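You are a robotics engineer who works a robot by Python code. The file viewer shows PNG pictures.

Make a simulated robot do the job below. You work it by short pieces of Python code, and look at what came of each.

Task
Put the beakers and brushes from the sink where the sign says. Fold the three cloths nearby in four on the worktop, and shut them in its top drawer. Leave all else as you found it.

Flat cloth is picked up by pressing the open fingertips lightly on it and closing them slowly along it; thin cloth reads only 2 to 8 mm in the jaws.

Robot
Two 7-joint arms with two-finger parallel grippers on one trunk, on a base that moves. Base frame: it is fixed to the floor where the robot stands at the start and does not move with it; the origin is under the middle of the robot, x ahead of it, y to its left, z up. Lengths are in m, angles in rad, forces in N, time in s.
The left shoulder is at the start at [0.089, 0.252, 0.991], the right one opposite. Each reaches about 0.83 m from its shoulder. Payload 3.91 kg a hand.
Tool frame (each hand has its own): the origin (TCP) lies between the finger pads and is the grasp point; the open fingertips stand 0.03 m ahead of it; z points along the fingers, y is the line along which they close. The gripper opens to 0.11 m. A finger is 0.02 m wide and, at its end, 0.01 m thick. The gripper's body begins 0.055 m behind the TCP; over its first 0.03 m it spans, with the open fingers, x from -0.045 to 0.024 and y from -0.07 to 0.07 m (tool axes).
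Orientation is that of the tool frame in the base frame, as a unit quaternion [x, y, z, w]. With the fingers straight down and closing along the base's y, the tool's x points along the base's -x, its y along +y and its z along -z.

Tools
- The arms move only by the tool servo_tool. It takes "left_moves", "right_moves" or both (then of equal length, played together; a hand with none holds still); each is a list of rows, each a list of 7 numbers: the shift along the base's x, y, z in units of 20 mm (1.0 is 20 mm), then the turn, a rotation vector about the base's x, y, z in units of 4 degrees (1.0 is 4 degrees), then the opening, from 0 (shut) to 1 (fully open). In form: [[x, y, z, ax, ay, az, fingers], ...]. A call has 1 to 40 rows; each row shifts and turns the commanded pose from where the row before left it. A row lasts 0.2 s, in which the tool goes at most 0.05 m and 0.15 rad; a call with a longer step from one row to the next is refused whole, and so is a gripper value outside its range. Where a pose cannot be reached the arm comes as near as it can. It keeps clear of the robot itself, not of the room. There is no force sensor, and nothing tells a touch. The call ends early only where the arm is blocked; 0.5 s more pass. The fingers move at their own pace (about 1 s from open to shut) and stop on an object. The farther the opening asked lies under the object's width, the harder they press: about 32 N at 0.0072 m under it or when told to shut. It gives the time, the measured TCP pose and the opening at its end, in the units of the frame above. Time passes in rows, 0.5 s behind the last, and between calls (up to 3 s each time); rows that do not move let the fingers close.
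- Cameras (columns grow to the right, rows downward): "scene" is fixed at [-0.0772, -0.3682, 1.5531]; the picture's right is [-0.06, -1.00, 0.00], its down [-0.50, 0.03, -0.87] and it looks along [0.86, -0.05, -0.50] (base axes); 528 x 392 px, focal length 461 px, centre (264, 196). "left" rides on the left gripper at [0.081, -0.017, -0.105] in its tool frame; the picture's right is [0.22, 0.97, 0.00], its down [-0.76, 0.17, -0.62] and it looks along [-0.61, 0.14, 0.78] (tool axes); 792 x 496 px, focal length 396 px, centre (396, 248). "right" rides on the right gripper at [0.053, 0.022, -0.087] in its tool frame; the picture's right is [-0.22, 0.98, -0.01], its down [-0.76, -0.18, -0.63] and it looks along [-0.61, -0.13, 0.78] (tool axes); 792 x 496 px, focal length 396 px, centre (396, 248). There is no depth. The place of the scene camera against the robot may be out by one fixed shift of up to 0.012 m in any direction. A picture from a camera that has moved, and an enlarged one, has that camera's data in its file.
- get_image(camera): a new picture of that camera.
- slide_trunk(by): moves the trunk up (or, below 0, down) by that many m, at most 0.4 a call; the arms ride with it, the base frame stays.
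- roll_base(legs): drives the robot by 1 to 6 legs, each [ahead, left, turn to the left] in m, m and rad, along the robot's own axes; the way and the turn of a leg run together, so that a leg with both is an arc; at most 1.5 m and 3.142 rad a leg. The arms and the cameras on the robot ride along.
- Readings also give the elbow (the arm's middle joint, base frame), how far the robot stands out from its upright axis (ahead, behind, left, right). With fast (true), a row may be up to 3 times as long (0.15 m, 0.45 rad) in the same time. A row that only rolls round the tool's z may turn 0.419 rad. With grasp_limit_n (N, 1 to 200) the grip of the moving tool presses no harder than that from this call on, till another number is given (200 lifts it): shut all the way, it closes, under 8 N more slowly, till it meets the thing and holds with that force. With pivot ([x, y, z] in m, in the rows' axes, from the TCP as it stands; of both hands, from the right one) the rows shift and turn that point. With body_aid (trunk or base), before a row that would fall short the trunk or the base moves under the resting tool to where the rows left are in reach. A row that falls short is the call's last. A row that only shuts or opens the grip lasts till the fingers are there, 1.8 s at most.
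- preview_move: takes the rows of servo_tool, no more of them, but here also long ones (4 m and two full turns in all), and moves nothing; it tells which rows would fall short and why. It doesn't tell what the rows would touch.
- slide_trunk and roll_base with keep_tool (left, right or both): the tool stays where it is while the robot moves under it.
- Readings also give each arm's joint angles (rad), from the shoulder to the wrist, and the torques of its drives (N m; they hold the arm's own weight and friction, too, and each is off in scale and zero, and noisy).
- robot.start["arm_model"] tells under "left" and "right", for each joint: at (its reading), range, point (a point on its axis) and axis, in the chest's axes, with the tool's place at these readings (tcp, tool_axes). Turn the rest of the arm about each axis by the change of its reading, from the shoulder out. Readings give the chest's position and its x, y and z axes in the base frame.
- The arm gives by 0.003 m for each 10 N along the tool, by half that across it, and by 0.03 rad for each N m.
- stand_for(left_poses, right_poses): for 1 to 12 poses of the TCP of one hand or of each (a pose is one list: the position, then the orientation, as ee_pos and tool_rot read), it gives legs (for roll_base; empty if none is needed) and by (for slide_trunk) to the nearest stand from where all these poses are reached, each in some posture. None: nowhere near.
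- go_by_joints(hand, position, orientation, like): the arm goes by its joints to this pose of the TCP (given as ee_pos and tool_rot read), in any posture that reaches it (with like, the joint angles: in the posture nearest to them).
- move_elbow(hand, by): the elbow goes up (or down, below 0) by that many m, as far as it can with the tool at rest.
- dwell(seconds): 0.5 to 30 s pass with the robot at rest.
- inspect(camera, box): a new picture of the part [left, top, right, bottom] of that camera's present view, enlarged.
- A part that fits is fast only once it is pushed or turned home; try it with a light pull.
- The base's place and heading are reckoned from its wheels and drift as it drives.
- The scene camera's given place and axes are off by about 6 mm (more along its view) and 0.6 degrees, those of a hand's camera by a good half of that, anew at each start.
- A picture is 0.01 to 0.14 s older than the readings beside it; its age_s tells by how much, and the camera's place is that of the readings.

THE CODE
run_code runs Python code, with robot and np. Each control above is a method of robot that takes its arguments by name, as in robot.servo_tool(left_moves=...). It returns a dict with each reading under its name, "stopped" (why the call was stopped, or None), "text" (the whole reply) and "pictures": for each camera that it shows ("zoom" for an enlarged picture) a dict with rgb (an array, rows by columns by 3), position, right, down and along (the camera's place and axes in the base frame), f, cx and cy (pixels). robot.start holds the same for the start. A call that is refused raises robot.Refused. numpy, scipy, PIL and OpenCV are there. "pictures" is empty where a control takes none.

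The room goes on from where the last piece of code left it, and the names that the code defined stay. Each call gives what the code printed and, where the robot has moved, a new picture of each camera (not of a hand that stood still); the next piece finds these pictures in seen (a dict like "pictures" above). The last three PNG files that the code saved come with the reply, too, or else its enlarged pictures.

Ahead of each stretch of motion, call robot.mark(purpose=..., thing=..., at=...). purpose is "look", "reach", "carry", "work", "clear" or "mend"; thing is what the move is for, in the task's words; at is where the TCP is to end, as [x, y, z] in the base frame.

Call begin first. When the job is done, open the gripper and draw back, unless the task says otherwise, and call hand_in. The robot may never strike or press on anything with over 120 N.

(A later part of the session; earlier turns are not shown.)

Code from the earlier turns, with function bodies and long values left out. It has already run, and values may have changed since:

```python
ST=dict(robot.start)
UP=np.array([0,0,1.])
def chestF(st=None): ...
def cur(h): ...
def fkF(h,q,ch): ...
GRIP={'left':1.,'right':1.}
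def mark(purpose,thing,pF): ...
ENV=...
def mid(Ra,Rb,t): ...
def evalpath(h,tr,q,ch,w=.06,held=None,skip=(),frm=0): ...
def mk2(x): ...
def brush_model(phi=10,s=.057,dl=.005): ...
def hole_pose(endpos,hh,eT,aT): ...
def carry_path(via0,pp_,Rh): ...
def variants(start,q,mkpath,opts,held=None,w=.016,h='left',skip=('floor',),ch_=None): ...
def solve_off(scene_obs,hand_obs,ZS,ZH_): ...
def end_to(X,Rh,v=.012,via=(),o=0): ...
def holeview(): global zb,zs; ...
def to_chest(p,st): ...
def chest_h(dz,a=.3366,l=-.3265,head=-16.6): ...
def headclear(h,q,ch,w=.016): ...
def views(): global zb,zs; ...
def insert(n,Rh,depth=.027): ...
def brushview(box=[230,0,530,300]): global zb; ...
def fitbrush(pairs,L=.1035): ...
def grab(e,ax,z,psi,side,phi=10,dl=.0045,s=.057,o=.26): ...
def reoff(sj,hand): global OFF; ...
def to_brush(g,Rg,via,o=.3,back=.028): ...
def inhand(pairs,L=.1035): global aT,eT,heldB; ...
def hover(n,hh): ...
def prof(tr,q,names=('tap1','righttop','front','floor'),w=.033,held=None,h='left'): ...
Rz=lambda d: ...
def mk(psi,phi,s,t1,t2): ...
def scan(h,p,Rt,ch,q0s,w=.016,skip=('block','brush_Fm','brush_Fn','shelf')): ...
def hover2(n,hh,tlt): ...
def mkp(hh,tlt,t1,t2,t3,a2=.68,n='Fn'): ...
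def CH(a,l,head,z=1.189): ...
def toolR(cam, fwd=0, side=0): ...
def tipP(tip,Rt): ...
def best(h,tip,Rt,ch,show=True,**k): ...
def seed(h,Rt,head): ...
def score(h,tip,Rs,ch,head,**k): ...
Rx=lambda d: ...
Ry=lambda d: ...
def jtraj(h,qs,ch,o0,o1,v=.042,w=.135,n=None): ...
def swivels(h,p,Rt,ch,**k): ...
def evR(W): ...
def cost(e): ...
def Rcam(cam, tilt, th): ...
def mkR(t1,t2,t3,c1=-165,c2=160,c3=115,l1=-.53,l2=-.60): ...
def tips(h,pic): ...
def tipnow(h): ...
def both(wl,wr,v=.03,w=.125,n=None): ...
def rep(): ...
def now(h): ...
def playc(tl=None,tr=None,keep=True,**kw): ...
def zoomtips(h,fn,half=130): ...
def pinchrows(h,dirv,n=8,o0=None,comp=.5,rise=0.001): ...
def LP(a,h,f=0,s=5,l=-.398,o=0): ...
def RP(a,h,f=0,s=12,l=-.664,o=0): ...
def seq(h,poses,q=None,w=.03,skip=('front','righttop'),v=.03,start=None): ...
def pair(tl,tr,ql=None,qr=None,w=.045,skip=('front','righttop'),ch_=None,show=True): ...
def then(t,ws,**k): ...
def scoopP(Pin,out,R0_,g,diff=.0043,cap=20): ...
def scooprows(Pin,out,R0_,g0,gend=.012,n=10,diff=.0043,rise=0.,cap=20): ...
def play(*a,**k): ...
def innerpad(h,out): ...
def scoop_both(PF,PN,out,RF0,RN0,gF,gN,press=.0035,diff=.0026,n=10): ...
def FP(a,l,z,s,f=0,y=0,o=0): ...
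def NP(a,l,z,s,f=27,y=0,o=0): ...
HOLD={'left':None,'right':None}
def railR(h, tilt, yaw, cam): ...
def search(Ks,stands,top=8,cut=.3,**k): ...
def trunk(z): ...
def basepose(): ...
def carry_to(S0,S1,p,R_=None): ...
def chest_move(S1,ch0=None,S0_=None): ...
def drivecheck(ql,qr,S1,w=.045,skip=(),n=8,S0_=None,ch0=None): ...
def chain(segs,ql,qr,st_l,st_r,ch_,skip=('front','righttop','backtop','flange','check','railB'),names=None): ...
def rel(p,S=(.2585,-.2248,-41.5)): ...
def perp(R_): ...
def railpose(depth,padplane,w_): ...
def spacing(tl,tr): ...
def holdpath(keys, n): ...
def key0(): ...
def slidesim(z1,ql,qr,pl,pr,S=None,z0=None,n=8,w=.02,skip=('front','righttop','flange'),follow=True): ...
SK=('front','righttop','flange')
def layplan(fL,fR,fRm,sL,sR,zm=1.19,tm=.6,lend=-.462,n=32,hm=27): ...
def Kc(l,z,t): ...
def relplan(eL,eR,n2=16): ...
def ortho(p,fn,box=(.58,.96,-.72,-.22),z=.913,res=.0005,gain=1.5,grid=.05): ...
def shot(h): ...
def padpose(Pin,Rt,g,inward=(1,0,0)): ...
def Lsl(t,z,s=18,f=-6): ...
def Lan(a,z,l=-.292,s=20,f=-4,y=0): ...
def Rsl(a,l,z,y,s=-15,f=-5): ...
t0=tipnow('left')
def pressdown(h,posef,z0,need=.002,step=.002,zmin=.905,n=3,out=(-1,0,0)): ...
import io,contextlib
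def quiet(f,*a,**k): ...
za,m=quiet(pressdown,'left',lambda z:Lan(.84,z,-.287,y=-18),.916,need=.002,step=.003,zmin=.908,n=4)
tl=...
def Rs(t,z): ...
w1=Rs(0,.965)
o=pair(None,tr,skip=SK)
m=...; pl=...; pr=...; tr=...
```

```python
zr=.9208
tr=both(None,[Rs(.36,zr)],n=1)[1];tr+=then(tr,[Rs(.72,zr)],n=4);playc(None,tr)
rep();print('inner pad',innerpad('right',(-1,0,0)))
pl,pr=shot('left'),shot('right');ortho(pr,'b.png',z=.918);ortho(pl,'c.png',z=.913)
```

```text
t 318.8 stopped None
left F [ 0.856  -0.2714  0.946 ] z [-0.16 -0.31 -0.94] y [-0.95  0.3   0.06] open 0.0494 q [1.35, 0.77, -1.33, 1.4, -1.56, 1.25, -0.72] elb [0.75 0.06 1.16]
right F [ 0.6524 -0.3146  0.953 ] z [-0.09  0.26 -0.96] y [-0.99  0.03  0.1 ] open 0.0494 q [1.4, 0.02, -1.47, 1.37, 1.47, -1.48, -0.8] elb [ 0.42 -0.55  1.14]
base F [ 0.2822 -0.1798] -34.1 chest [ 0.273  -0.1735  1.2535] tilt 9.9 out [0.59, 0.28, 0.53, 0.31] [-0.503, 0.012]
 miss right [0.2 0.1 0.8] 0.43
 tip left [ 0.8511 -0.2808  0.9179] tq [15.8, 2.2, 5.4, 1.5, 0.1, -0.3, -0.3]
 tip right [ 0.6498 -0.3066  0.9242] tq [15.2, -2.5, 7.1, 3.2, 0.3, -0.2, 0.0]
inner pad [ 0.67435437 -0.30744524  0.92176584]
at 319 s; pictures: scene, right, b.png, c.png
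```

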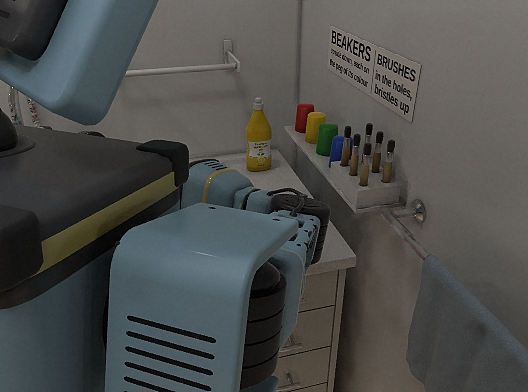

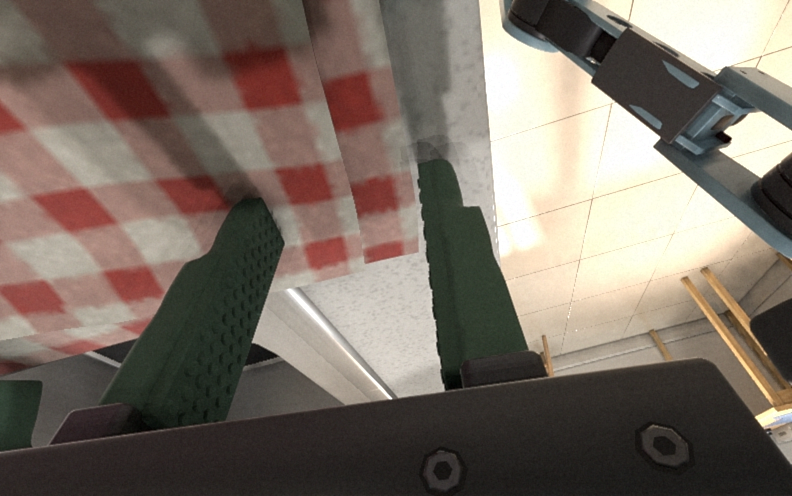

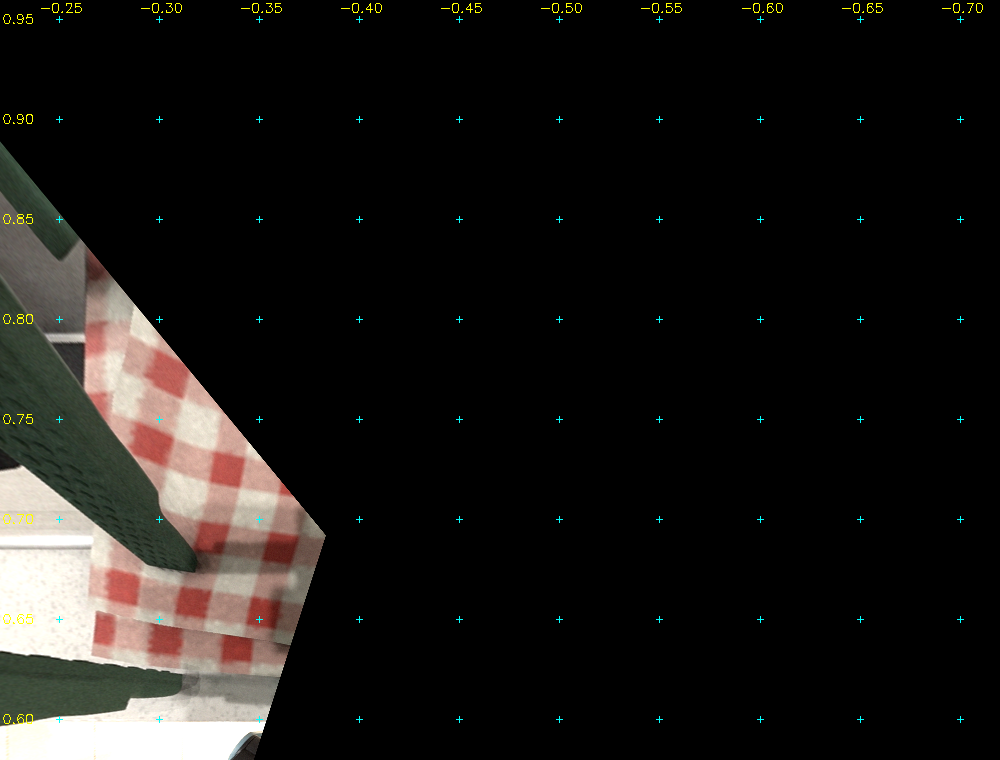

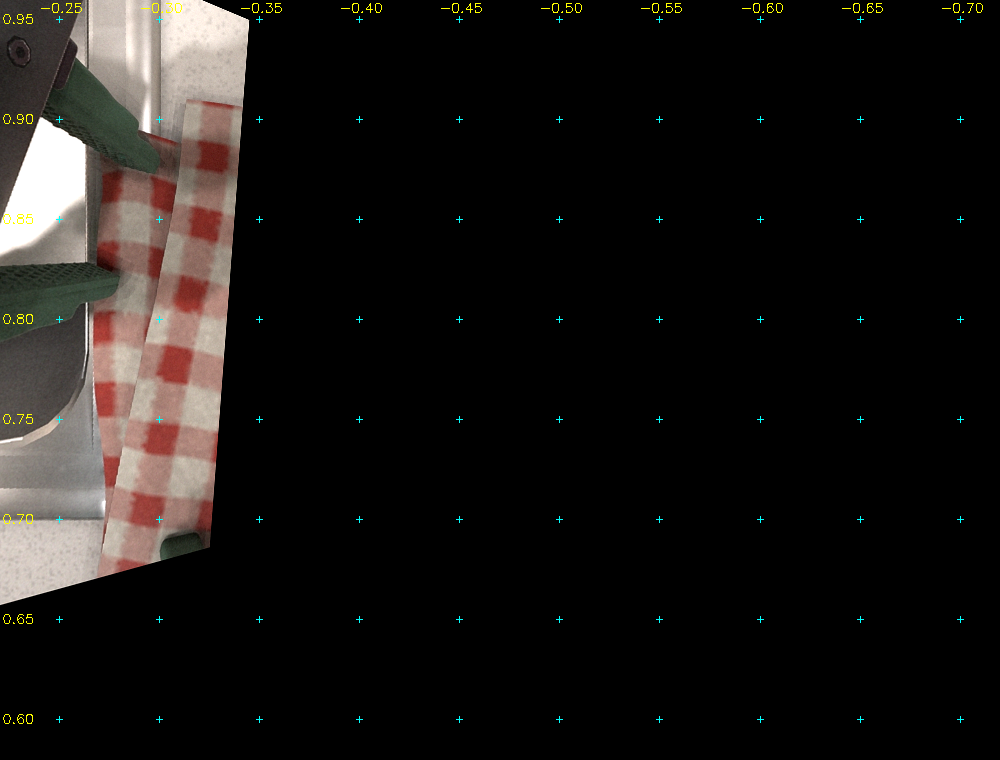

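```python
w=Rs(1.27,zr);w=(w[0]+[0,-.002,0],w[1],w[2])
tr=both(None,[w],n=5)[1];playc(None,tr)
rep();print('inner pad',innerpad('right',(-1,0,0)))
pl,pr=shot('left'),shot('right');ortho(pr,'b.png',z=.918);ortho(pl,'c.png',z=.913)
```

```text
t 320.2 stopped None
left F [ 0.8559 -0.2715  0.946 ] z [-0.16 -0.31 -0.94] y [-0.95  0.3   0.06] open 0.0494 q [1.35, 0.77, -1.33, 1.4, -1.56, 1.25, -0.72] elb [0.75 0.06 1.16]
right F [ 0.6304 -0.3166  0.9529] z [-0.13  0.24 -0.96] y [-0.99 -0.13  0.1 ] open 0.0494 q [1.4, 0.05, -1.48, 1.44, 1.49, -1.51, -0.92] elb [ 0.42 -0.56  1.14]
base F [ 0.2822 -0.1798] -34.1 chest [ 0.2729 -0.1735  1.2535] tilt 9.9 out [0.59, 0.28, 0.53, 0.32] [-0.503, 0.012]
 miss right [-0.1 -0.1  0.7] 0.37
 tip left [ 0.851  -0.2809  0.9179] tq [16.0, 2.6, 5.6, 1.8, 0.0, -0.2, -0.2]
 tip right [ 0.6266 -0.3093  0.924 ] tq [14.7, -2.0, 7.1, 3.5, 0.2, -0.1, -0.0]
inner pad [ 0.65092005 -0.30604083  0.9216023 ]
at 320 s; pictures: scene, right, b.png, c.png
```

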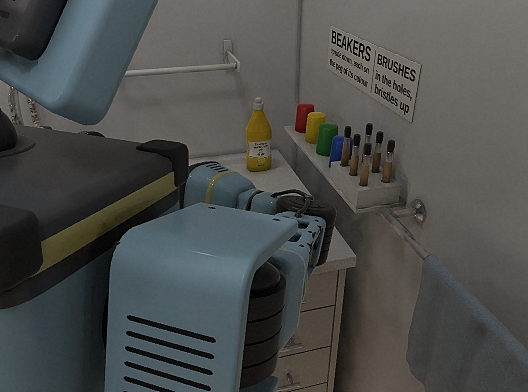

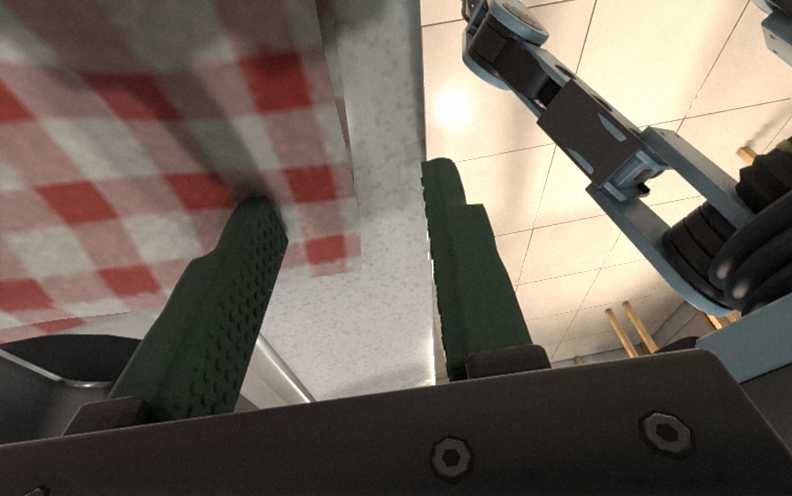

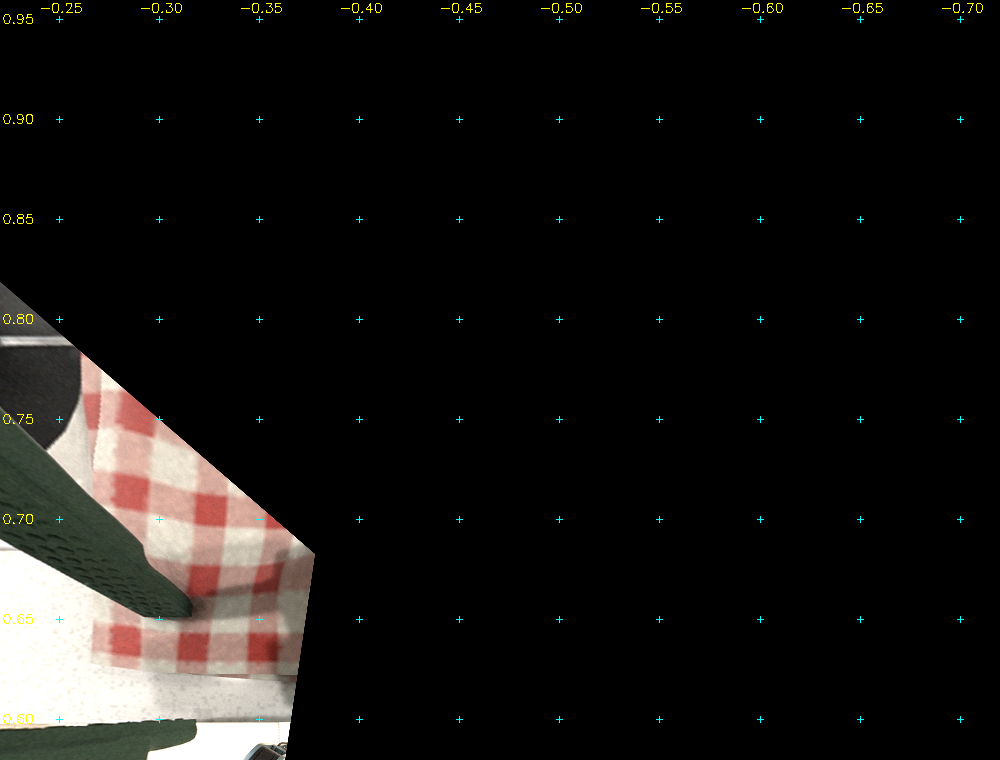

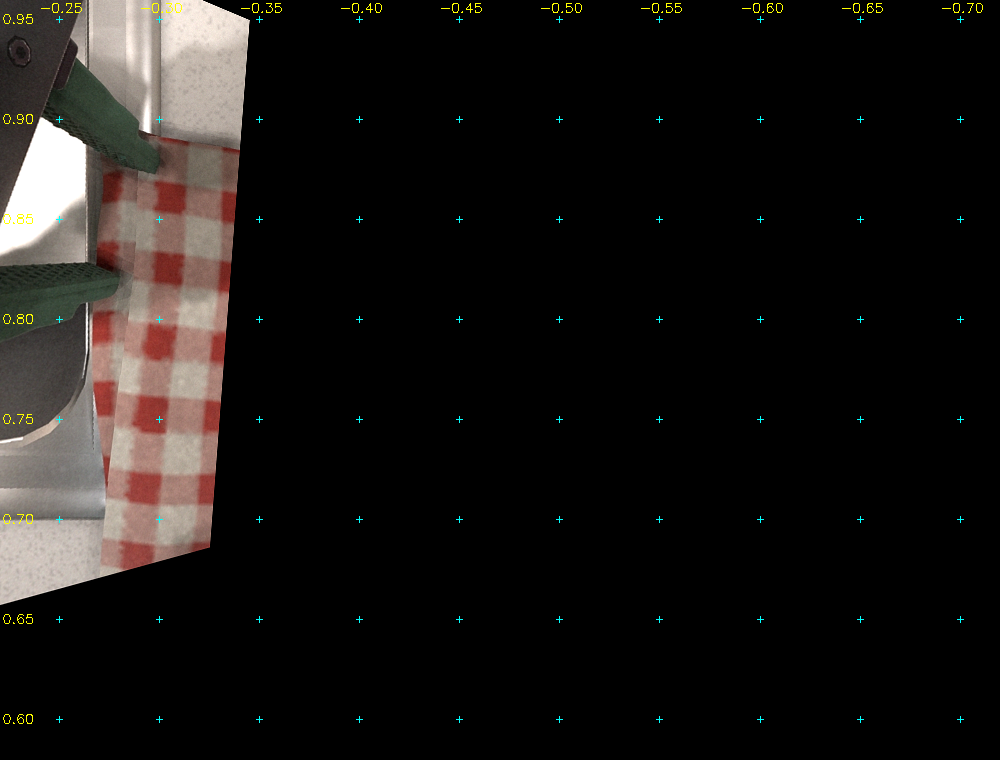

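```python
RL2=toolR(-90,0,20);RR2=toolR(-90,0,-14);gS=.046
def hov(Pin,R0_,g=gS,up=.012):
    t,Rt=scoopP(np.array(Pin)+UP*up,(-1,0,0),R0_,g,.0026);return (t,Rt,g/.11)
PL=np.array([.668,-.296,.9135]);PR=np.array([.663,-.425,.921])
tL,tR=tipnow('left'),tipnow('right')
wl=[(tL+[0,.004,.022],now('left')[1],GRIP['left']),(np.array([.75,-.28,.965]),mid(now('left')[1],RL2,.7),gS/.11),hov(PL,RL2,up=.014)]
wr=[(tR+[.002,-.004,.02],now('right')[1],GRIP['right']),(np.array([.635,-.40,.965]),mid(now('right')[1],RR2,.7),gS/.11),hov(PR,RR2,up=.018)]
tl=both(wl,None,n=12)[0];tr=both(None,wr,n=9)[1];tr=tr+[tr[-1]]*3
o=pair(tl,tr,skip=SK)
if o['dd']>.02:
    mark('reach','checked cloth',(.645,-.36,.96));playc(tl,tr);rep()
    print(innerpad('left',(-1,0,0)),innerpad('right',(-1,0,0)))
    pl,pr=shot('left'),shot('right');ortho(pr,'b.png',z=.918,box=(.57,.8,-.55,-.22),res=.0004);ortho(pl,'c.png',z=.912,box=(.57,.8,-.55,-.22),res=.0004)
```

```text
left 12 [1.29, 0.77, -1.47, 2.22, -2.16, 1.3, 0.46] 0.033 ('tap1', 'fore', 0) b 0.134 mg 0.30 err 0.000 q4 1.40-2.22
right 12 [1.41, 0.32, -1.42, 1.56, 1.43, -1.43, -0.98] 0.060 ('towel', 'elbow', 8) b 0.141 mg 0.45 err 0.000 q4 1.44-1.56
 apart 0.066 at row 11
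t 322.9 stopped None
left F [ 0.6428 -0.2859  0.954 ] z [ 0.05 -0.34 -0.94] y [-1.   -0.   -0.05] open 0.0466 q [1.28, 0.77, -1.46, 2.22, -2.16, 1.3, 0.47] elb [0.74 0.07 1.14]
right F [ 0.6388 -0.4322  0.9667] z [ 0.05  0.24 -0.97] y [-1.    0.   -0.05] open 0.0462 q [1.42, 0.32, -1.42, 1.55, 1.43, -1.43, -0.97] elb [ 0.36 -0.63  1.15]
base F [ 0.2821 -0.1798] -34.1 chest [ 0.2735 -0.1733  1.2535] tilt 9.9 out [0.51, 0.28, 0.53, 0.4] [-0.503, 0.012]
 miss left [-0.8 -0.2 -0.5] 0.39
 miss right [ 0.3  0.1 -0.2] 0.36
 tip left [ 0.6442 -0.2961  0.9258] tq [13.9, 1.0, 6.0, 3.3, 0.0, -0.7, -0.4]
 tip right [ 0.6402 -0.425   0.9376] tq [17.4, -1.5, 8.7, 2.8, 0.1, 0.2, -0.0]
[ 0.66744213 -0.2959983   0.92691477] [ 0.66326875 -0.42504424  0.93869244]
at 323 s; pictures: scene, right, left, b.png, c.png
```

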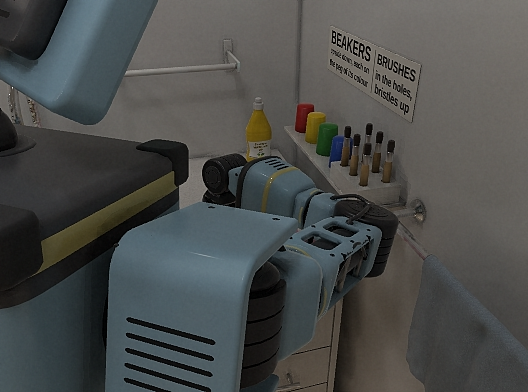

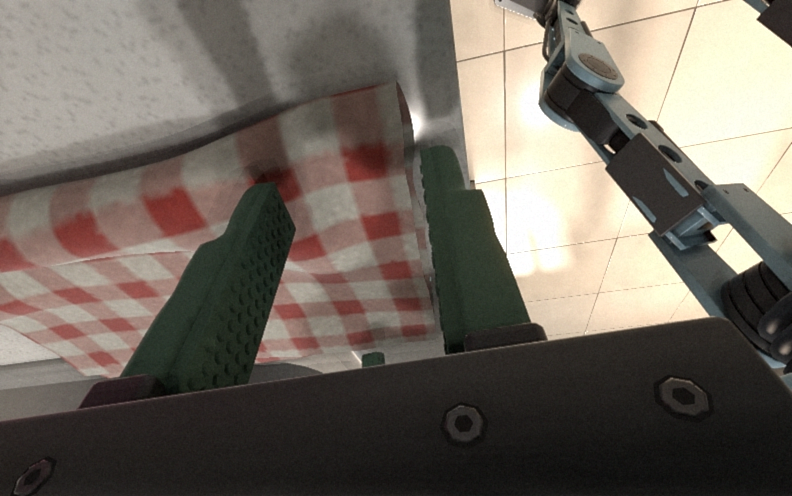

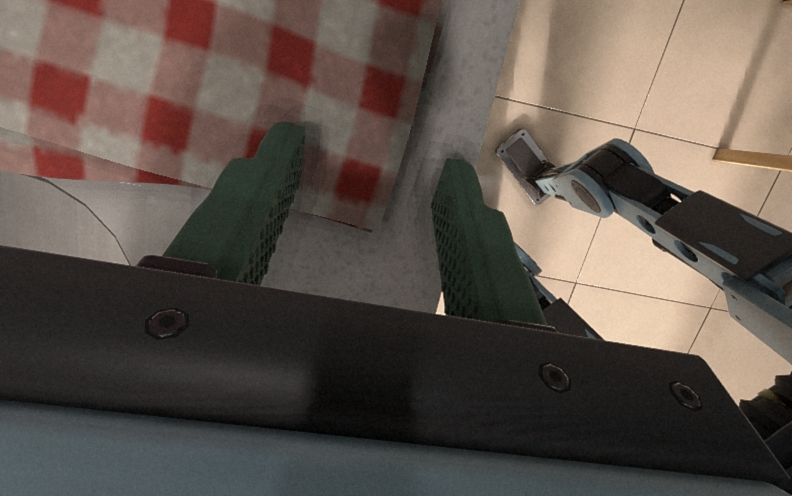

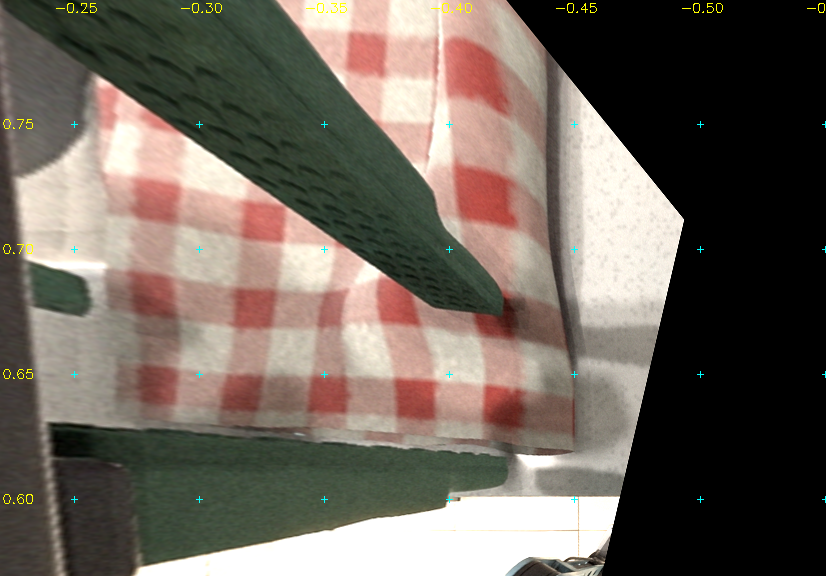

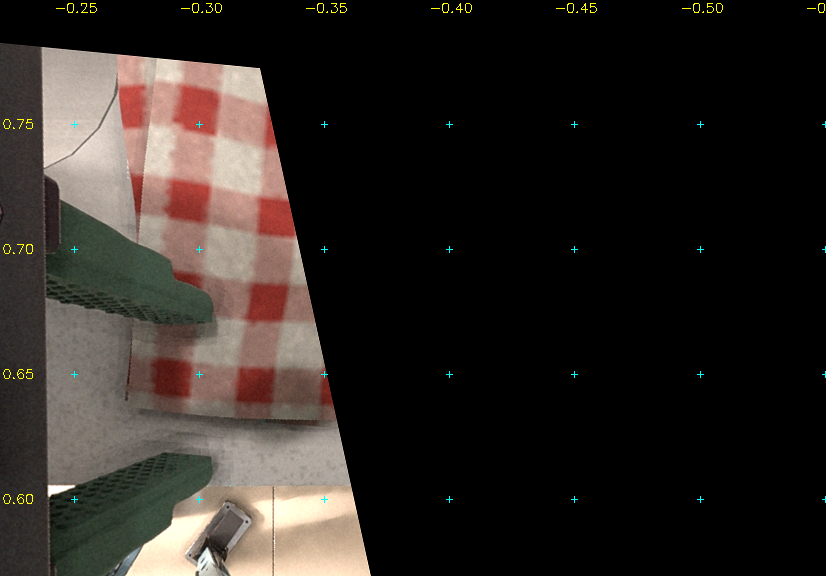

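```python
PL=np.array([.671,-.296,.914]);PR=np.array([.658,-.424,.9205]);pr_=.0027
tl,tr=both([hov(PL,RL2,up=-pr_)],[hov(PR,RR2,up=-pr_)],n=4);playc(tl,tr)
mL,mR=[cur(h)[0][2]-HOLD[h][0][2] for h in('left','right')];print(mL,mR)
if min(mL,mR)>.0008:
    PL[2]+=mL-pr_;PR[2]+=mR-pr_
    tl,tr=scoop_both(PL,PR,(-1,0,0),RL2,RR2,gS,gS,press=pr_);o=pair(tl,tr,skip=SK)
    playc(tl,tr,grasp_limit_n=200)
rep();zoomtips('left','a.png',170);zoomtips('right','b.png',170);
```

```text
t 324.1 stopped None
left F [ 0.6458 -0.2863  0.9403] z [ 0.05 -0.35 -0.94] y [-1.   -0.   -0.05] open 0.0466 q [1.25, 0.77, -1.48, 2.19, -2.2, 1.27, 0.45] elb [0.74 0.07 1.13]
right F [ 0.6342 -0.4316  0.9489] z [ 0.05  0.24 -0.97] y [-1.    0.   -0.05] open 0.0461 q [1.39, 0.33, -1.44, 1.55, 1.41, -1.4, -0.98] elb [ 0.36 -0.63  1.14]
base F [ 0.2822 -0.1798] -34.1 chest [ 0.2725 -0.1731  1.2539] tilt 9.8 out [0.51, 0.28, 0.53, 0.4] [-0.503, 0.012]
 miss left [-0.8 -0.6  2. ] 0.25
 miss right [ 0.7 -0.3  3.2] 0.36
0.0020433611090335813 0.003226510046519082
left 12 [1.26, 0.75, -1.52, 2.21, -2.37, 1.34, 0.48] 0.150 ('lefttop', 'elbow', 0) b 0.129 mg 0.30 err 0.000 q4 2.18-2.21
right 12 [1.36, 0.37, -1.43, 1.63, 1.29, -1.26, -0.97] 0.048 ('towel', 'elbow', 8) b 0.169 mg 0.61 err 0.000 q4 1.54-1.63
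 apart 0.066 at row 9
t 331.4 stopped None
left F [ 0.6568 -0.2856  0.9406] z [ 0.2  -0.35 -0.91] y [-0.98 -0.   -0.21] open 0.0045 q [1.28, 0.76, -1.53, 2.23, -2.37, 1.34, 0.5] elb [0.74 0.06 1.13]
right F [ 0.6449 -0.4314  0.9497] z [ 0.2   0.24 -0.95] y [-0.98  0.   -0.2 ] open 0.0062 q [1.38, 0.37, -1.45, 1.63, 1.3, -1.27, -0.96] elb [ 0.35 -0.64  1.14]
base F [ 0.2821 -0.1798] -34.1 chest [ 0.2717 -0.1732  1.2532] tilt 9.9 out [0.5, 0.28, 0.52, 0.41] [-0.503, 0.012]
 miss left [-4.2  0.1  2.8] 0.66
 miss right [-2.9 -0.2  3.3] 0.94
 tip left [ 0.6627 -0.2962  0.9132] tq [13.3, 3.7, 4.8, 1.1, -0.6, 0.4, -0.3]
 tip right [ 0.6508 -0.4243  0.9212] tq [14.8, -2.2, 7.4, 2.1, -0.6, 1.4, -0.1]
at 331 s; pictures: scene, right, left, a.png, b.png
```

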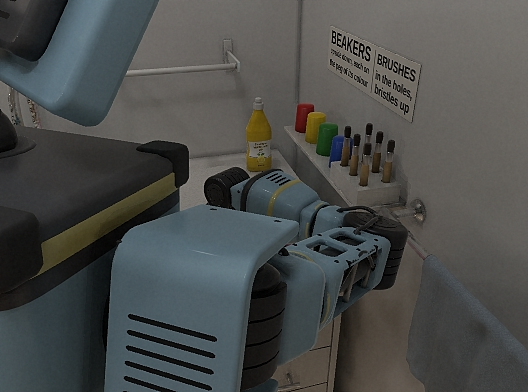

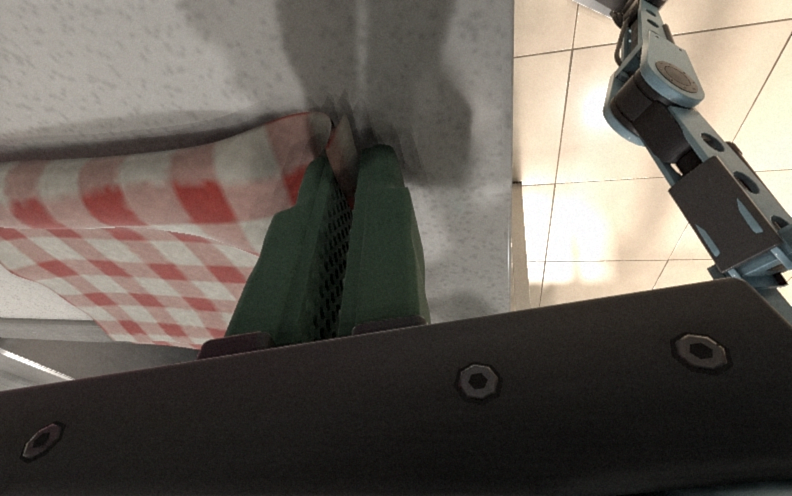

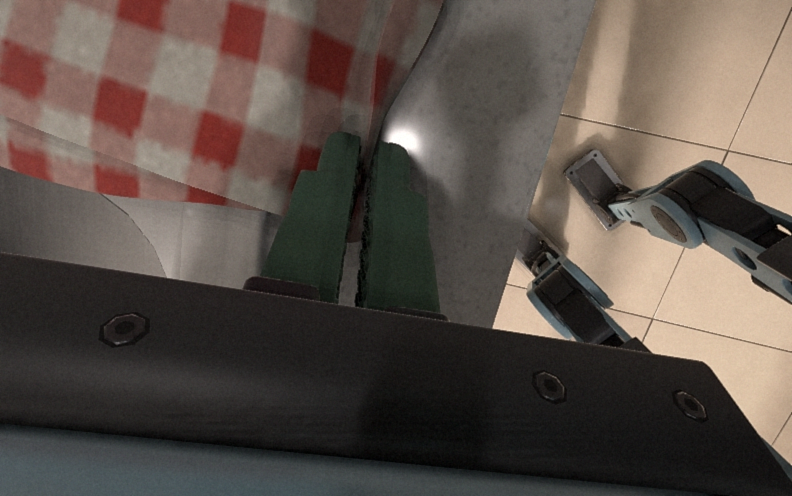

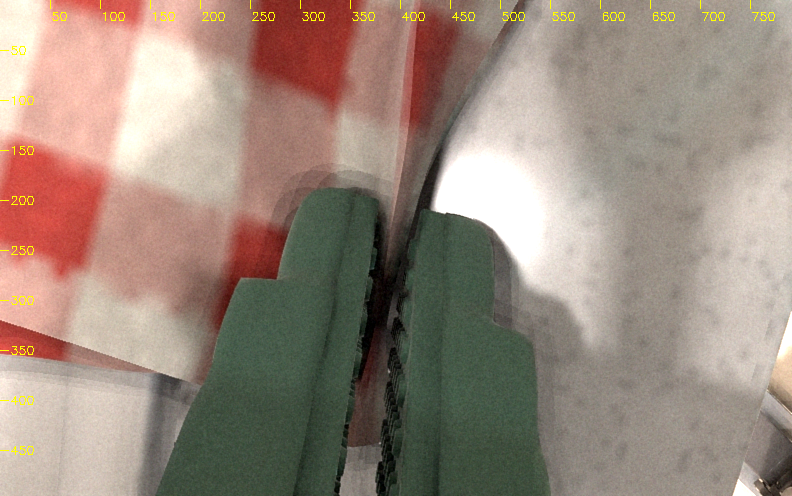

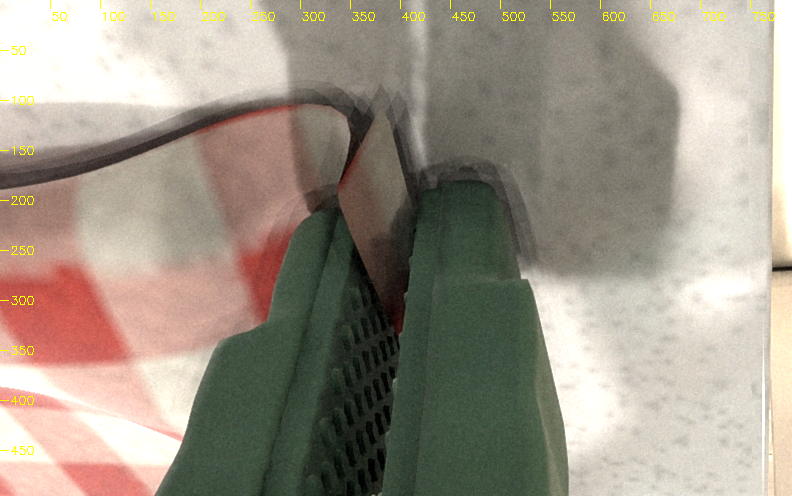

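```python
def foldarc(aL0,aR0,aL1,aR1,lL,lR,hmax,hend,zL,zR,fL,fR,sL,sR,n=16):
    wl=[];wr=[]
    for u,hh in[(.03,.30),(.17,.72),(.42,1.),(.70,.86),(.90,.50),(1.,None)]:
        h=hend if hh is None else hmax*hh
        wl.append((np.array([aL0+(aL1-aL0)*u,lL[0]+(lL[1]-lL[0])*u,zL+h]),toolR(-90,fL[0]+(fL[1]-fL[0])*u,sL[0]+(sL[1]-sL[0])*u),0))
        wr.append((np.array([aR0+(aR1-aR0)*u,lR[0]+(lR[1]-lR[0])*u,zR+h]),toolR(-90,fR[0]+(fR[1]-fR[0])*u,sR[0]+(sR[1]-sR[0])*u),0))
    return both(wl,wr,n=n)
for fR1,sR1 in[(28,-10),(34,-8),(24,-4)]:
    tl,tr=foldarc(.663,.651,.853,.845,(-.296,-.301),(-.424,-.428),.085,.02,.914,.921,(12,8),(12,fR1),(20,18),(-14,sR1))
    print(fR1,sR1,spacing(tl,tr));o=pair(tl,tr,w=.03,skip=SK)
    sl=then(tl,[(np.array([.89,-.301,.932]),tl[-1][1],.25)],n=4);sr=then(tr,[(np.array([.882,-.428,.939]),toolR(-90,fR1+5,sR1),.25)],n=4);pair(sl,sr,o['left']['q'],o['right']['q'],skip=SK)
```

```text
28 -10 (np.float64(0.1274), np.float64(0.1289))
left 16 [1.4, 0.78, -1.4, 1.63, -1.91, 1.17, -0.15] 0.076 ('tap1', 'fore', 15) b 0.129 mg 0.27 err 0.000 q4 1.63-2.24
right 16 [1.45, -0.08, -1.39, 0.81, 1.26, -1.0, -1.35] 0.049 ('towel', 'elbow', 0) b 0.133 mg 0.32 err 0.000 q4 0.81-1.64
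 apart 0.064 at row 6
left 4 [1.41, 0.75, -1.39, 1.47, -1.86, 1.16, -0.28] 0.057 ('tap1', 'fore', 3) b 0.227 mg 0.84 err 0.000 q4 1.47-1.60
right 4 [1.45, -0.23, -1.34, 0.51, 1.3, -0.88, -1.54] 0.156 ('block', 'fore', 0) b 0.121 mg 0.18 err 0.000 q4 0.51-0.76
 apart 0.070 at row 0
34 -8 (np.float64(0.1274), np.float64(0.1288))
left 16 [1.4, 0.78, -1.4, 1.63, -1.91, 1.17, -0.15] 0.076 ('tap1', 'fore', 15) b 0.129 mg 0.27 err 0.000 q4 1.63-2.24
right 16 [1.42, -0.01, -1.42, 0.98, 1.13, -0.91, -1.21] 0.049 ('towel', 'elbow', 0) b 0.137 mg 0.39 err 0.000 q4 0.98-1.64
 apart 0.064 at row 5
left 4 [1.41, 0.75, -1.39, 1.47, -1.86, 1.16, -0.28] 0.057 ('tap1', 'fore', 3) b 0.227 mg 0.84 err 0.000 q4 1.47-1.60
right 4 [1.41, -0.12, -1.39, 0.75, 1.15, -0.78, -1.34] 0.145 ('block', 'fore', 0) b 0.129 mg 0.28 err 0.000 q4 0.75-0.93
 apart 0.069 at row 0
24 -4 (np.float64(0.1274), np.float64(0.1289))
left 16 [1.4, 0.78, -1.4, 1.63, -1.91, 1.17, -0.15] 0.076 ('tap1', 'fore', 15) b 0.129 mg 0.27 err 0.000 q4 1.63-2.24
right 16 [1.49, -0.16, -1.44, 0.72, 1.23, -1.08, -1.29] 0.049 ('towel', 'elbow', 0) b 0.128 mg 0.24 err 0.000 q4 0.72-1.64
 apart 0.053 at row 13
left 4 [1.41, 0.75, -1.39, 1.47, -1.86, 1.16, -0.28] 0.057 ('tap1', 'fore', 3) b 0.227 mg 0.84 err 0.000 q4 1.47-1.60
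right 4 [1.5, -0.35, -1.38, 0.32, 1.27, -0.93, -1.52] 0.181 ('block', 'fore', 0) b 0.107 mg 0.05 err 0.000 q4 0.32-0.67
 apart 0.055 at row 0
at 331 s; pictures: none, as the robot has not moved
```

```python
tl,tr=foldarc(.663,.651,.85,.842,(-.296,-.301),(-.424,-.428),.085,.022,.914,.921,(12,8),(12,30),(20,18),(-14,-9),n=17)
mark('work','checked cloth',(.84,-.365,.965));playc(tl,tr);rep()
pl,pr=shot('left'),shot('right');ortho(pr,'b.png',z=.921,box=(.68,.96,-.55,-.22),res=.0004);ortho(pl,'c.png',z=.914,box=(.68,.96,-.55,-.22),res=.0004)
```

```text
t 335.3 stopped None
left F [ 0.845  -0.2919  0.9637] z [ 0.13 -0.32 -0.94] y [-0.99 -0.01 -0.14] open 0.0043 q [1.39, 0.79, -1.39, 1.66, -1.93, 1.18, -0.12] elb [0.75 0.07 1.17]
right F [ 0.8273 -0.4318  0.9687] z [ 0.49  0.15 -0.86] y [-0.87 -0.   -0.5 ] open 0.0061 q [1.44, -0.04, -1.39, 0.92, 1.19, -0.99, -1.27] elb [ 0.44 -0.54  1.15]
base F [ 0.2821 -0.1798] -34.1 chest [ 0.2733 -0.1735  1.2535] tilt 9.9 out [0.64, 0.28, 0.54, 0.31] [-0.503, 0.012]
 miss left [-1.  -0.1 -0.6] 0.57
 miss right [0.2 0.9 0. ] 0.19
 tip left [ 0.8491 -0.3013  0.9355] tq [18.3, 1.7, 7.5, 1.8, 0.0, -0.5, -0.4]
 tip right [ 0.8421 -0.4272  0.943 ] tq [19.9, -1.8, 6.3, 3.3, -0.2, 0.6, -0.0]
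at 335 s; pictures: scene, right, left, b.png, c.png
```

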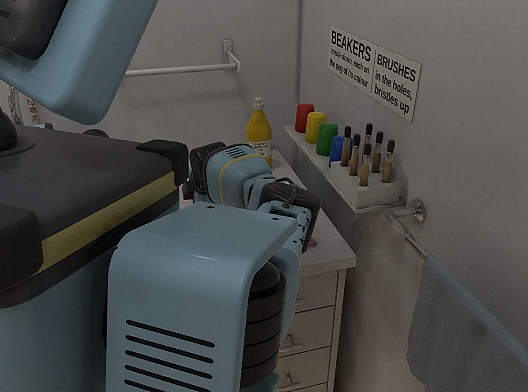

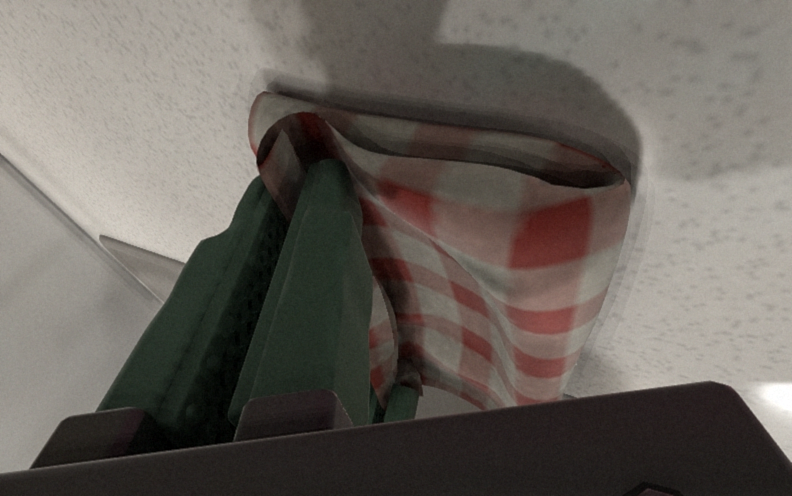

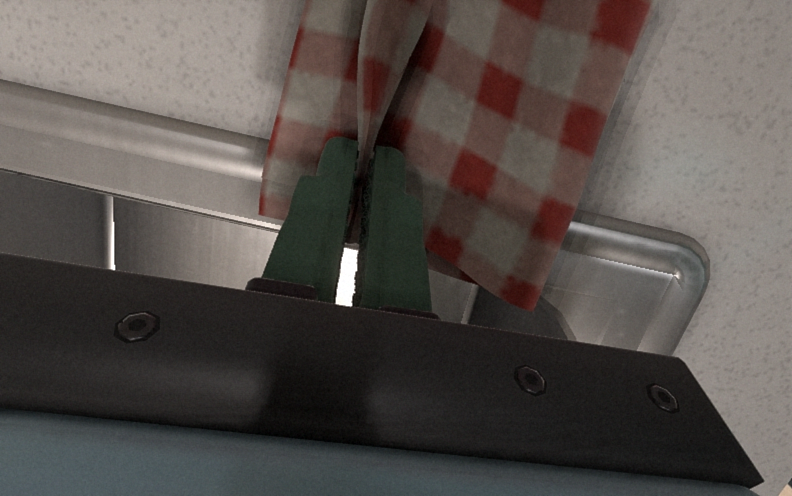

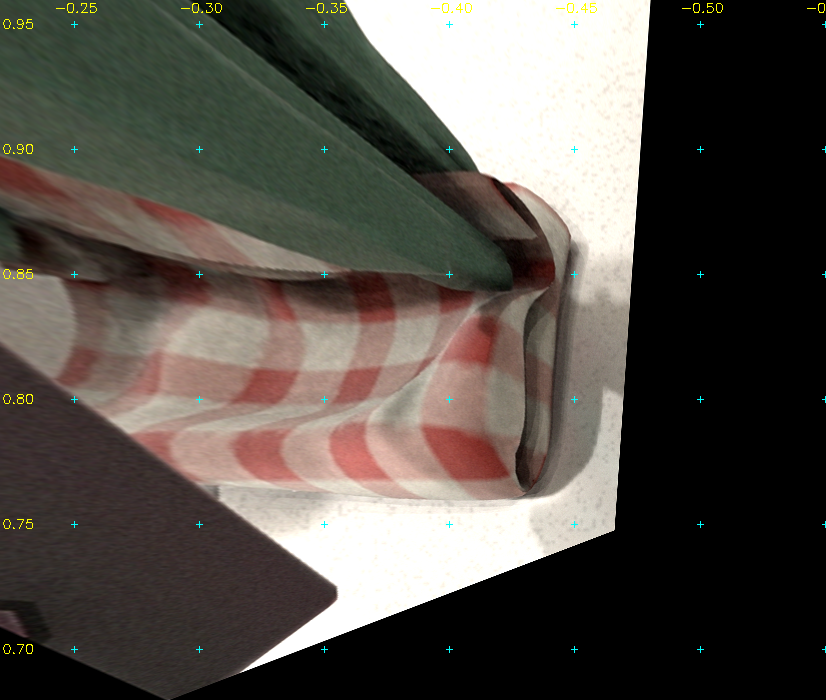

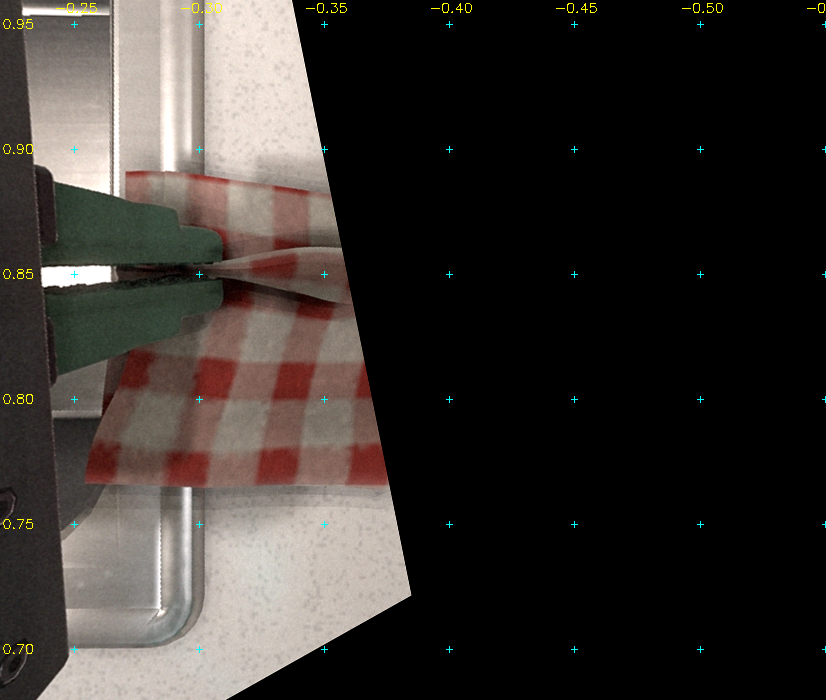

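```python
RLn,RRn=now('left')[1],now('right')[1]
a,b=both([(np.array([.85,-.301,.933]),RLn,0)],[(np.array([.829,-.429,.944]),RRn,0)],n=3)
a+=[(a[-1][0],RLn,.25)];b+=[(b[-1][0],RRn,.25)]
a+=then(a,[(np.array([.888,-.301,.932]),RLn,.25)],n=4);b+=then(b,[(np.array([.866,-.429,.946]),toolR(-90,33,-9),.25)],n=4)
a+=then(a,[(np.array([.888,-.30,.965]),RLn,.3),(np.array([.80,-.335,1.01]),toolR(-90,5,14),.42)],n=11)
b+=then(b,[(np.array([.86,-.435,.98]),toolR(-90,33,-9),.3),(np.array([.72,-.50,1.03]),toolR(-90,30,-5),.45)],n=11)
o=pair(a,b,skip=SK)
if o['dd']>.03 and o['right']['d']>.02:
    mark('clear','checked cloth',(.76,-.42,1.05));playc(a,b,keep=False);rep()
    pl,pr=shot('left'),shot('right');ortho(pr,'b.png',z=.921);ortho(pl,'c.png',z=.916)
```

```text
left 19 [1.54, 0.68, -1.37, 1.71, -1.82, 1.42, 0.02] 0.056 ('tap1', 'fore', 10) b 0.218 mg 0.58 err 0.000 q4 1.49-1.71
right 19 [1.52, 0.44, -1.36, 1.65, 1.16, -1.21, -0.99] 0.058 ('towel', 'elbow', 18) b 0.131 mg 0.30 err 0.000 q4 0.78-1.65
 apart 0.069 at row 0
t 339.8 stopped None
left F [ 0.7972 -0.3277  1.0391] z [ 0.09 -0.25 -0.97] y [-1.    0.   -0.09] open 0.0453 q [1.55, 0.68, -1.38, 1.71, -1.81, 1.41, 0.03] elb [0.76 0.03 1.2 ]
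right F [ 0.7054 -0.5025  1.0555] z [ 0.49  0.08 -0.87] y [-0.87  0.   -0.5 ] open 0.0482 q [1.52, 0.44, -1.37, 1.65, 1.16, -1.21, -0.98] elb [ 0.34 -0.66  1.19]
base F [ 0.2822 -0.1798] -34.1 chest [ 0.2734 -0.1734  1.2535] tilt 10.0 out [0.58, 0.28, 0.51, 0.44] [-0.503, 0.012]
 miss left [-0.3  0.1  0.1] 0.24
 miss right [ 0.4  0.1 -0.4] 0.37
 tip left [ 0.7998 -0.335   1.0101] tq [18.0, 0.9, 7.8, 1.3, 0.1, -0.6, -0.4]
 tip right [ 0.7203 -0.5001  1.0295] tq [17.5, -1.0, 9.0, 2.4, -0.2, 0.6, -0.1]
at 340 s; pictures: scene, right, left, b.png, c.png
```

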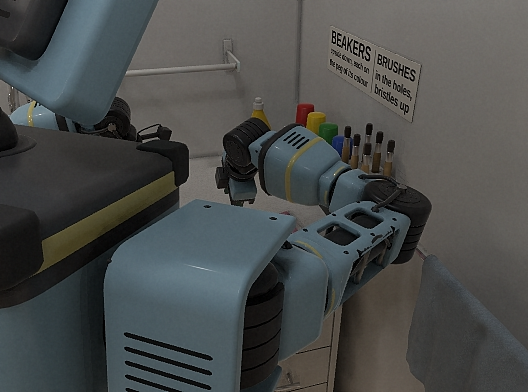

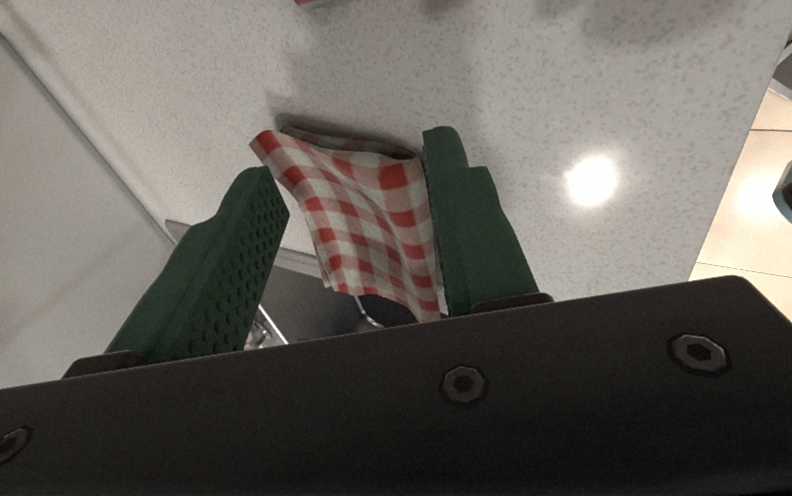

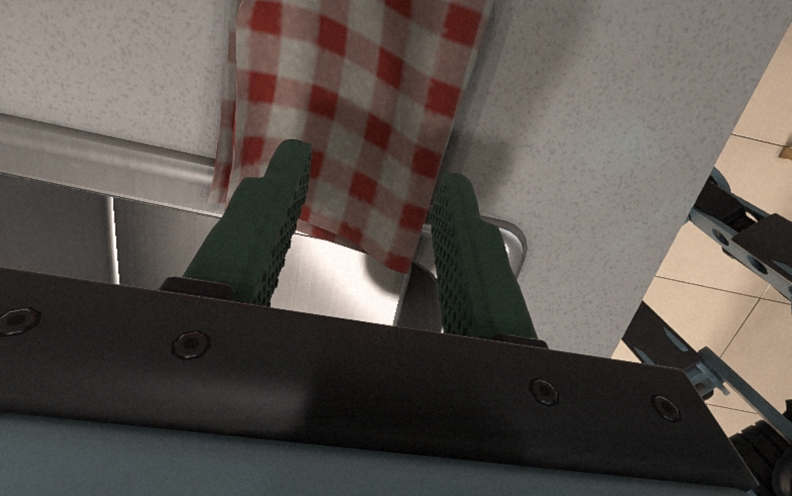

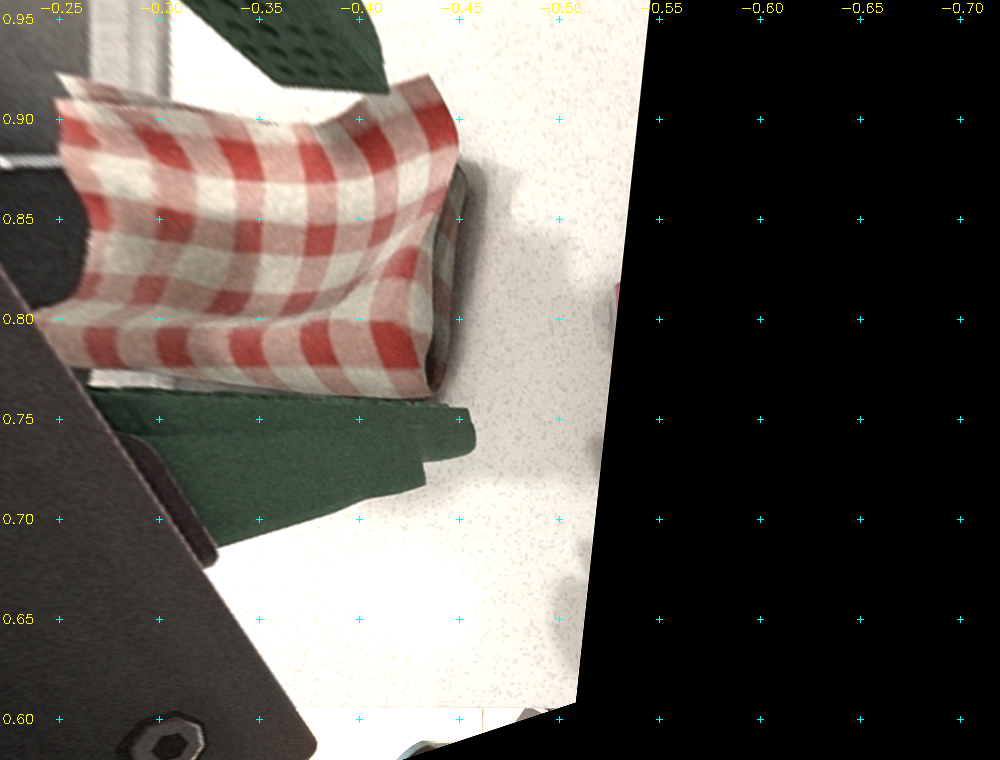

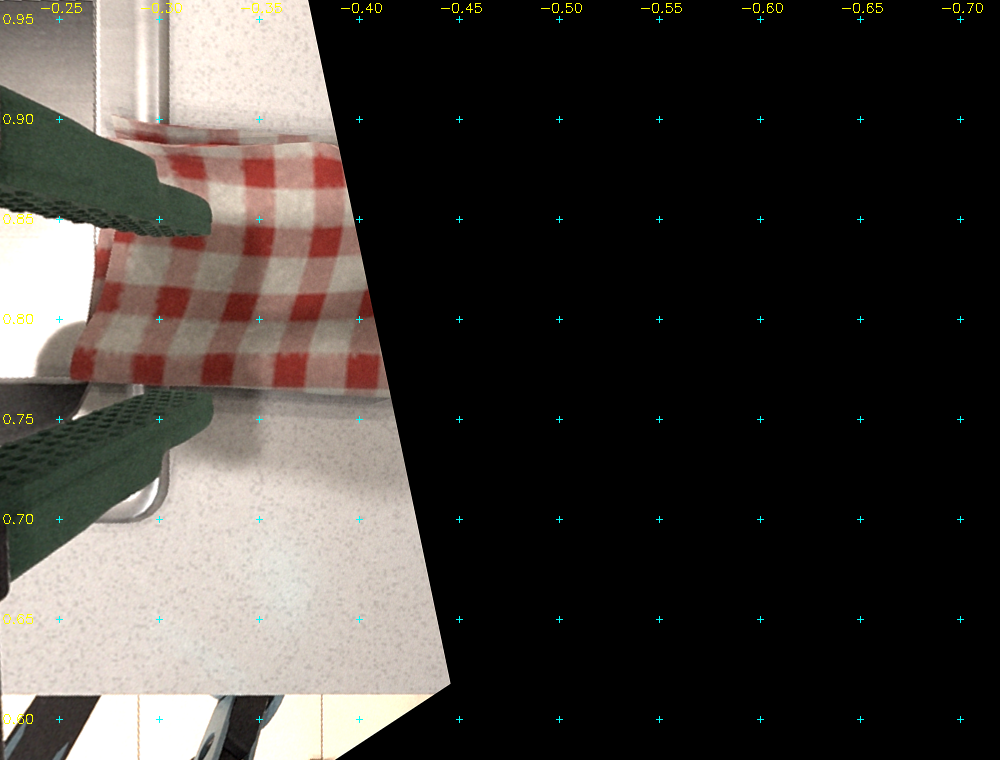

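```python
ENV['slab']=('b',[.603,1.23,-.765,-.258,.868,.912]);ENV['cab']=('b',[.644,1.23,-.765,.25,0,.87]);ENV['slabF']=('b',[.603,.73,-.765,.25,.868,.912])
SD=('front','righttop','flange','floor','lefttop')
def HP(a,l,f=55,s=0,o=.4,y=0,back=0.,zb=.805):
    Rt=Rz(y)@toolR(-90,f,s);return (np.array([a,l,zb])+Rt[:,2]*(.012-back),Rt,o)
for l_,f,y,s in[(-.55,55,0,0),(-.52,55,0,0),(-.52,55,-15,0),(-.50,58,0,0)]:
    tr=both(None,[(np.array([.58,-.50,.97]),toolR(-90,45,0),.4),HP(.605,l_,f,s,y=y,back=.07),HP(.605,l_,f,s,y=y)])[1]
    print(l_,f,y,s);e=evalpath('right',tr,ST['right_joint angles'],chestF(),w=.04,skip=SD);print(' in',e['q'].round(2).tolist(),round(e['d'],3),e['wl'],'b %.3f mg %.2f err %.3f'%(e['b'],e['mg'],e['err']))
    e1=evalpath('right',tr,ST['right_joint angles'],chestF(),w=.04,skip=SD+('slab','cab','slabF'));print('   other',round(e1['d'],3),e1['wl'])
    t2=then(tr,[HP(.305,l_,f,s,y=y)],n=12);e=evalpath('right',t2,e['q'],chestF(),w=.015,skip=SD+('slab','cab','slabF'));print(' pull',e['q'].round(2).tolist(),round(e['d'],3),e['wl'],'b %.3f mg %.2f err %.3f'%(e['b'],e['mg'],e['err']),fkF('right',e['q'],chestF())[2][3].round(2))
```

```text
-0.55 55 0 0
 in [0.87, 0.75, -1.45, 1.73, -0.09, -0.49, -0.41] -0.016 ('towel', 'elbow', 7) b 0.120 mg 0.23 err 0.000
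   other -0.016 ('towel', 'elbow', 7)
 pull [-0.07, 1.37, -1.05, 2.14, -1.32, -0.49, 0.52] 0.013 ('towel', 'elbow', 1) b 0.125 mg 0.38 err 0.000 [-0.04 -0.66  1.16]
-0.52 55 0 0
 in [0.85, 0.72, -1.47, 1.77, -0.13, -0.57, -0.38] -0.016 ('towel', 'elbow', 7) b 0.117 mg 0.23 err 0.000
   other -0.016 ('towel', 'elbow', 7)
 pull [0.07, 1.34, -1.26, 2.18, -1.24, -0.58, 0.4] 0.018 ('towel', 'elbow', 2) b 0.096 mg 0.33 err 0.000 [-0.03 -0.66  1.15]
-0.52 55 -15 0
 in [0.82, 0.64, -1.47, 1.8, -0.26, -0.88, -0.17] -0.015 ('towel', 'elbow', 6) b 0.090 mg 0.22 err 0.000
   other -0.015 ('towel', 'elbow', 6)
 pull [0.3, 1.27, -1.58, 2.23, -1.06, -0.93, 0.35] 0.022 ('railR', 'elbow', 8) b 0.052 mg 0.28 err 0.000 [-0.01 -0.66  1.12]
-0.5 58 0 0
 in [0.8, 0.69, -1.45, 1.78, -0.27, -0.59, -0.3] -0.016 ('towel', 'elbow', 7) b 0.108 mg 0.22 err 0.000
   other -0.016 ('towel', 'elbow', 7)
 pull [0.07, 1.3, -1.31, 2.17, -1.33, -0.64, 0.43] 0.029 ('towel', 'elbow', 2) b 0.076 mg 0.34 err 0.000 [-0.03 -0.65  1.13]
at 340 s; pictures: none, as the robot has not moved
```

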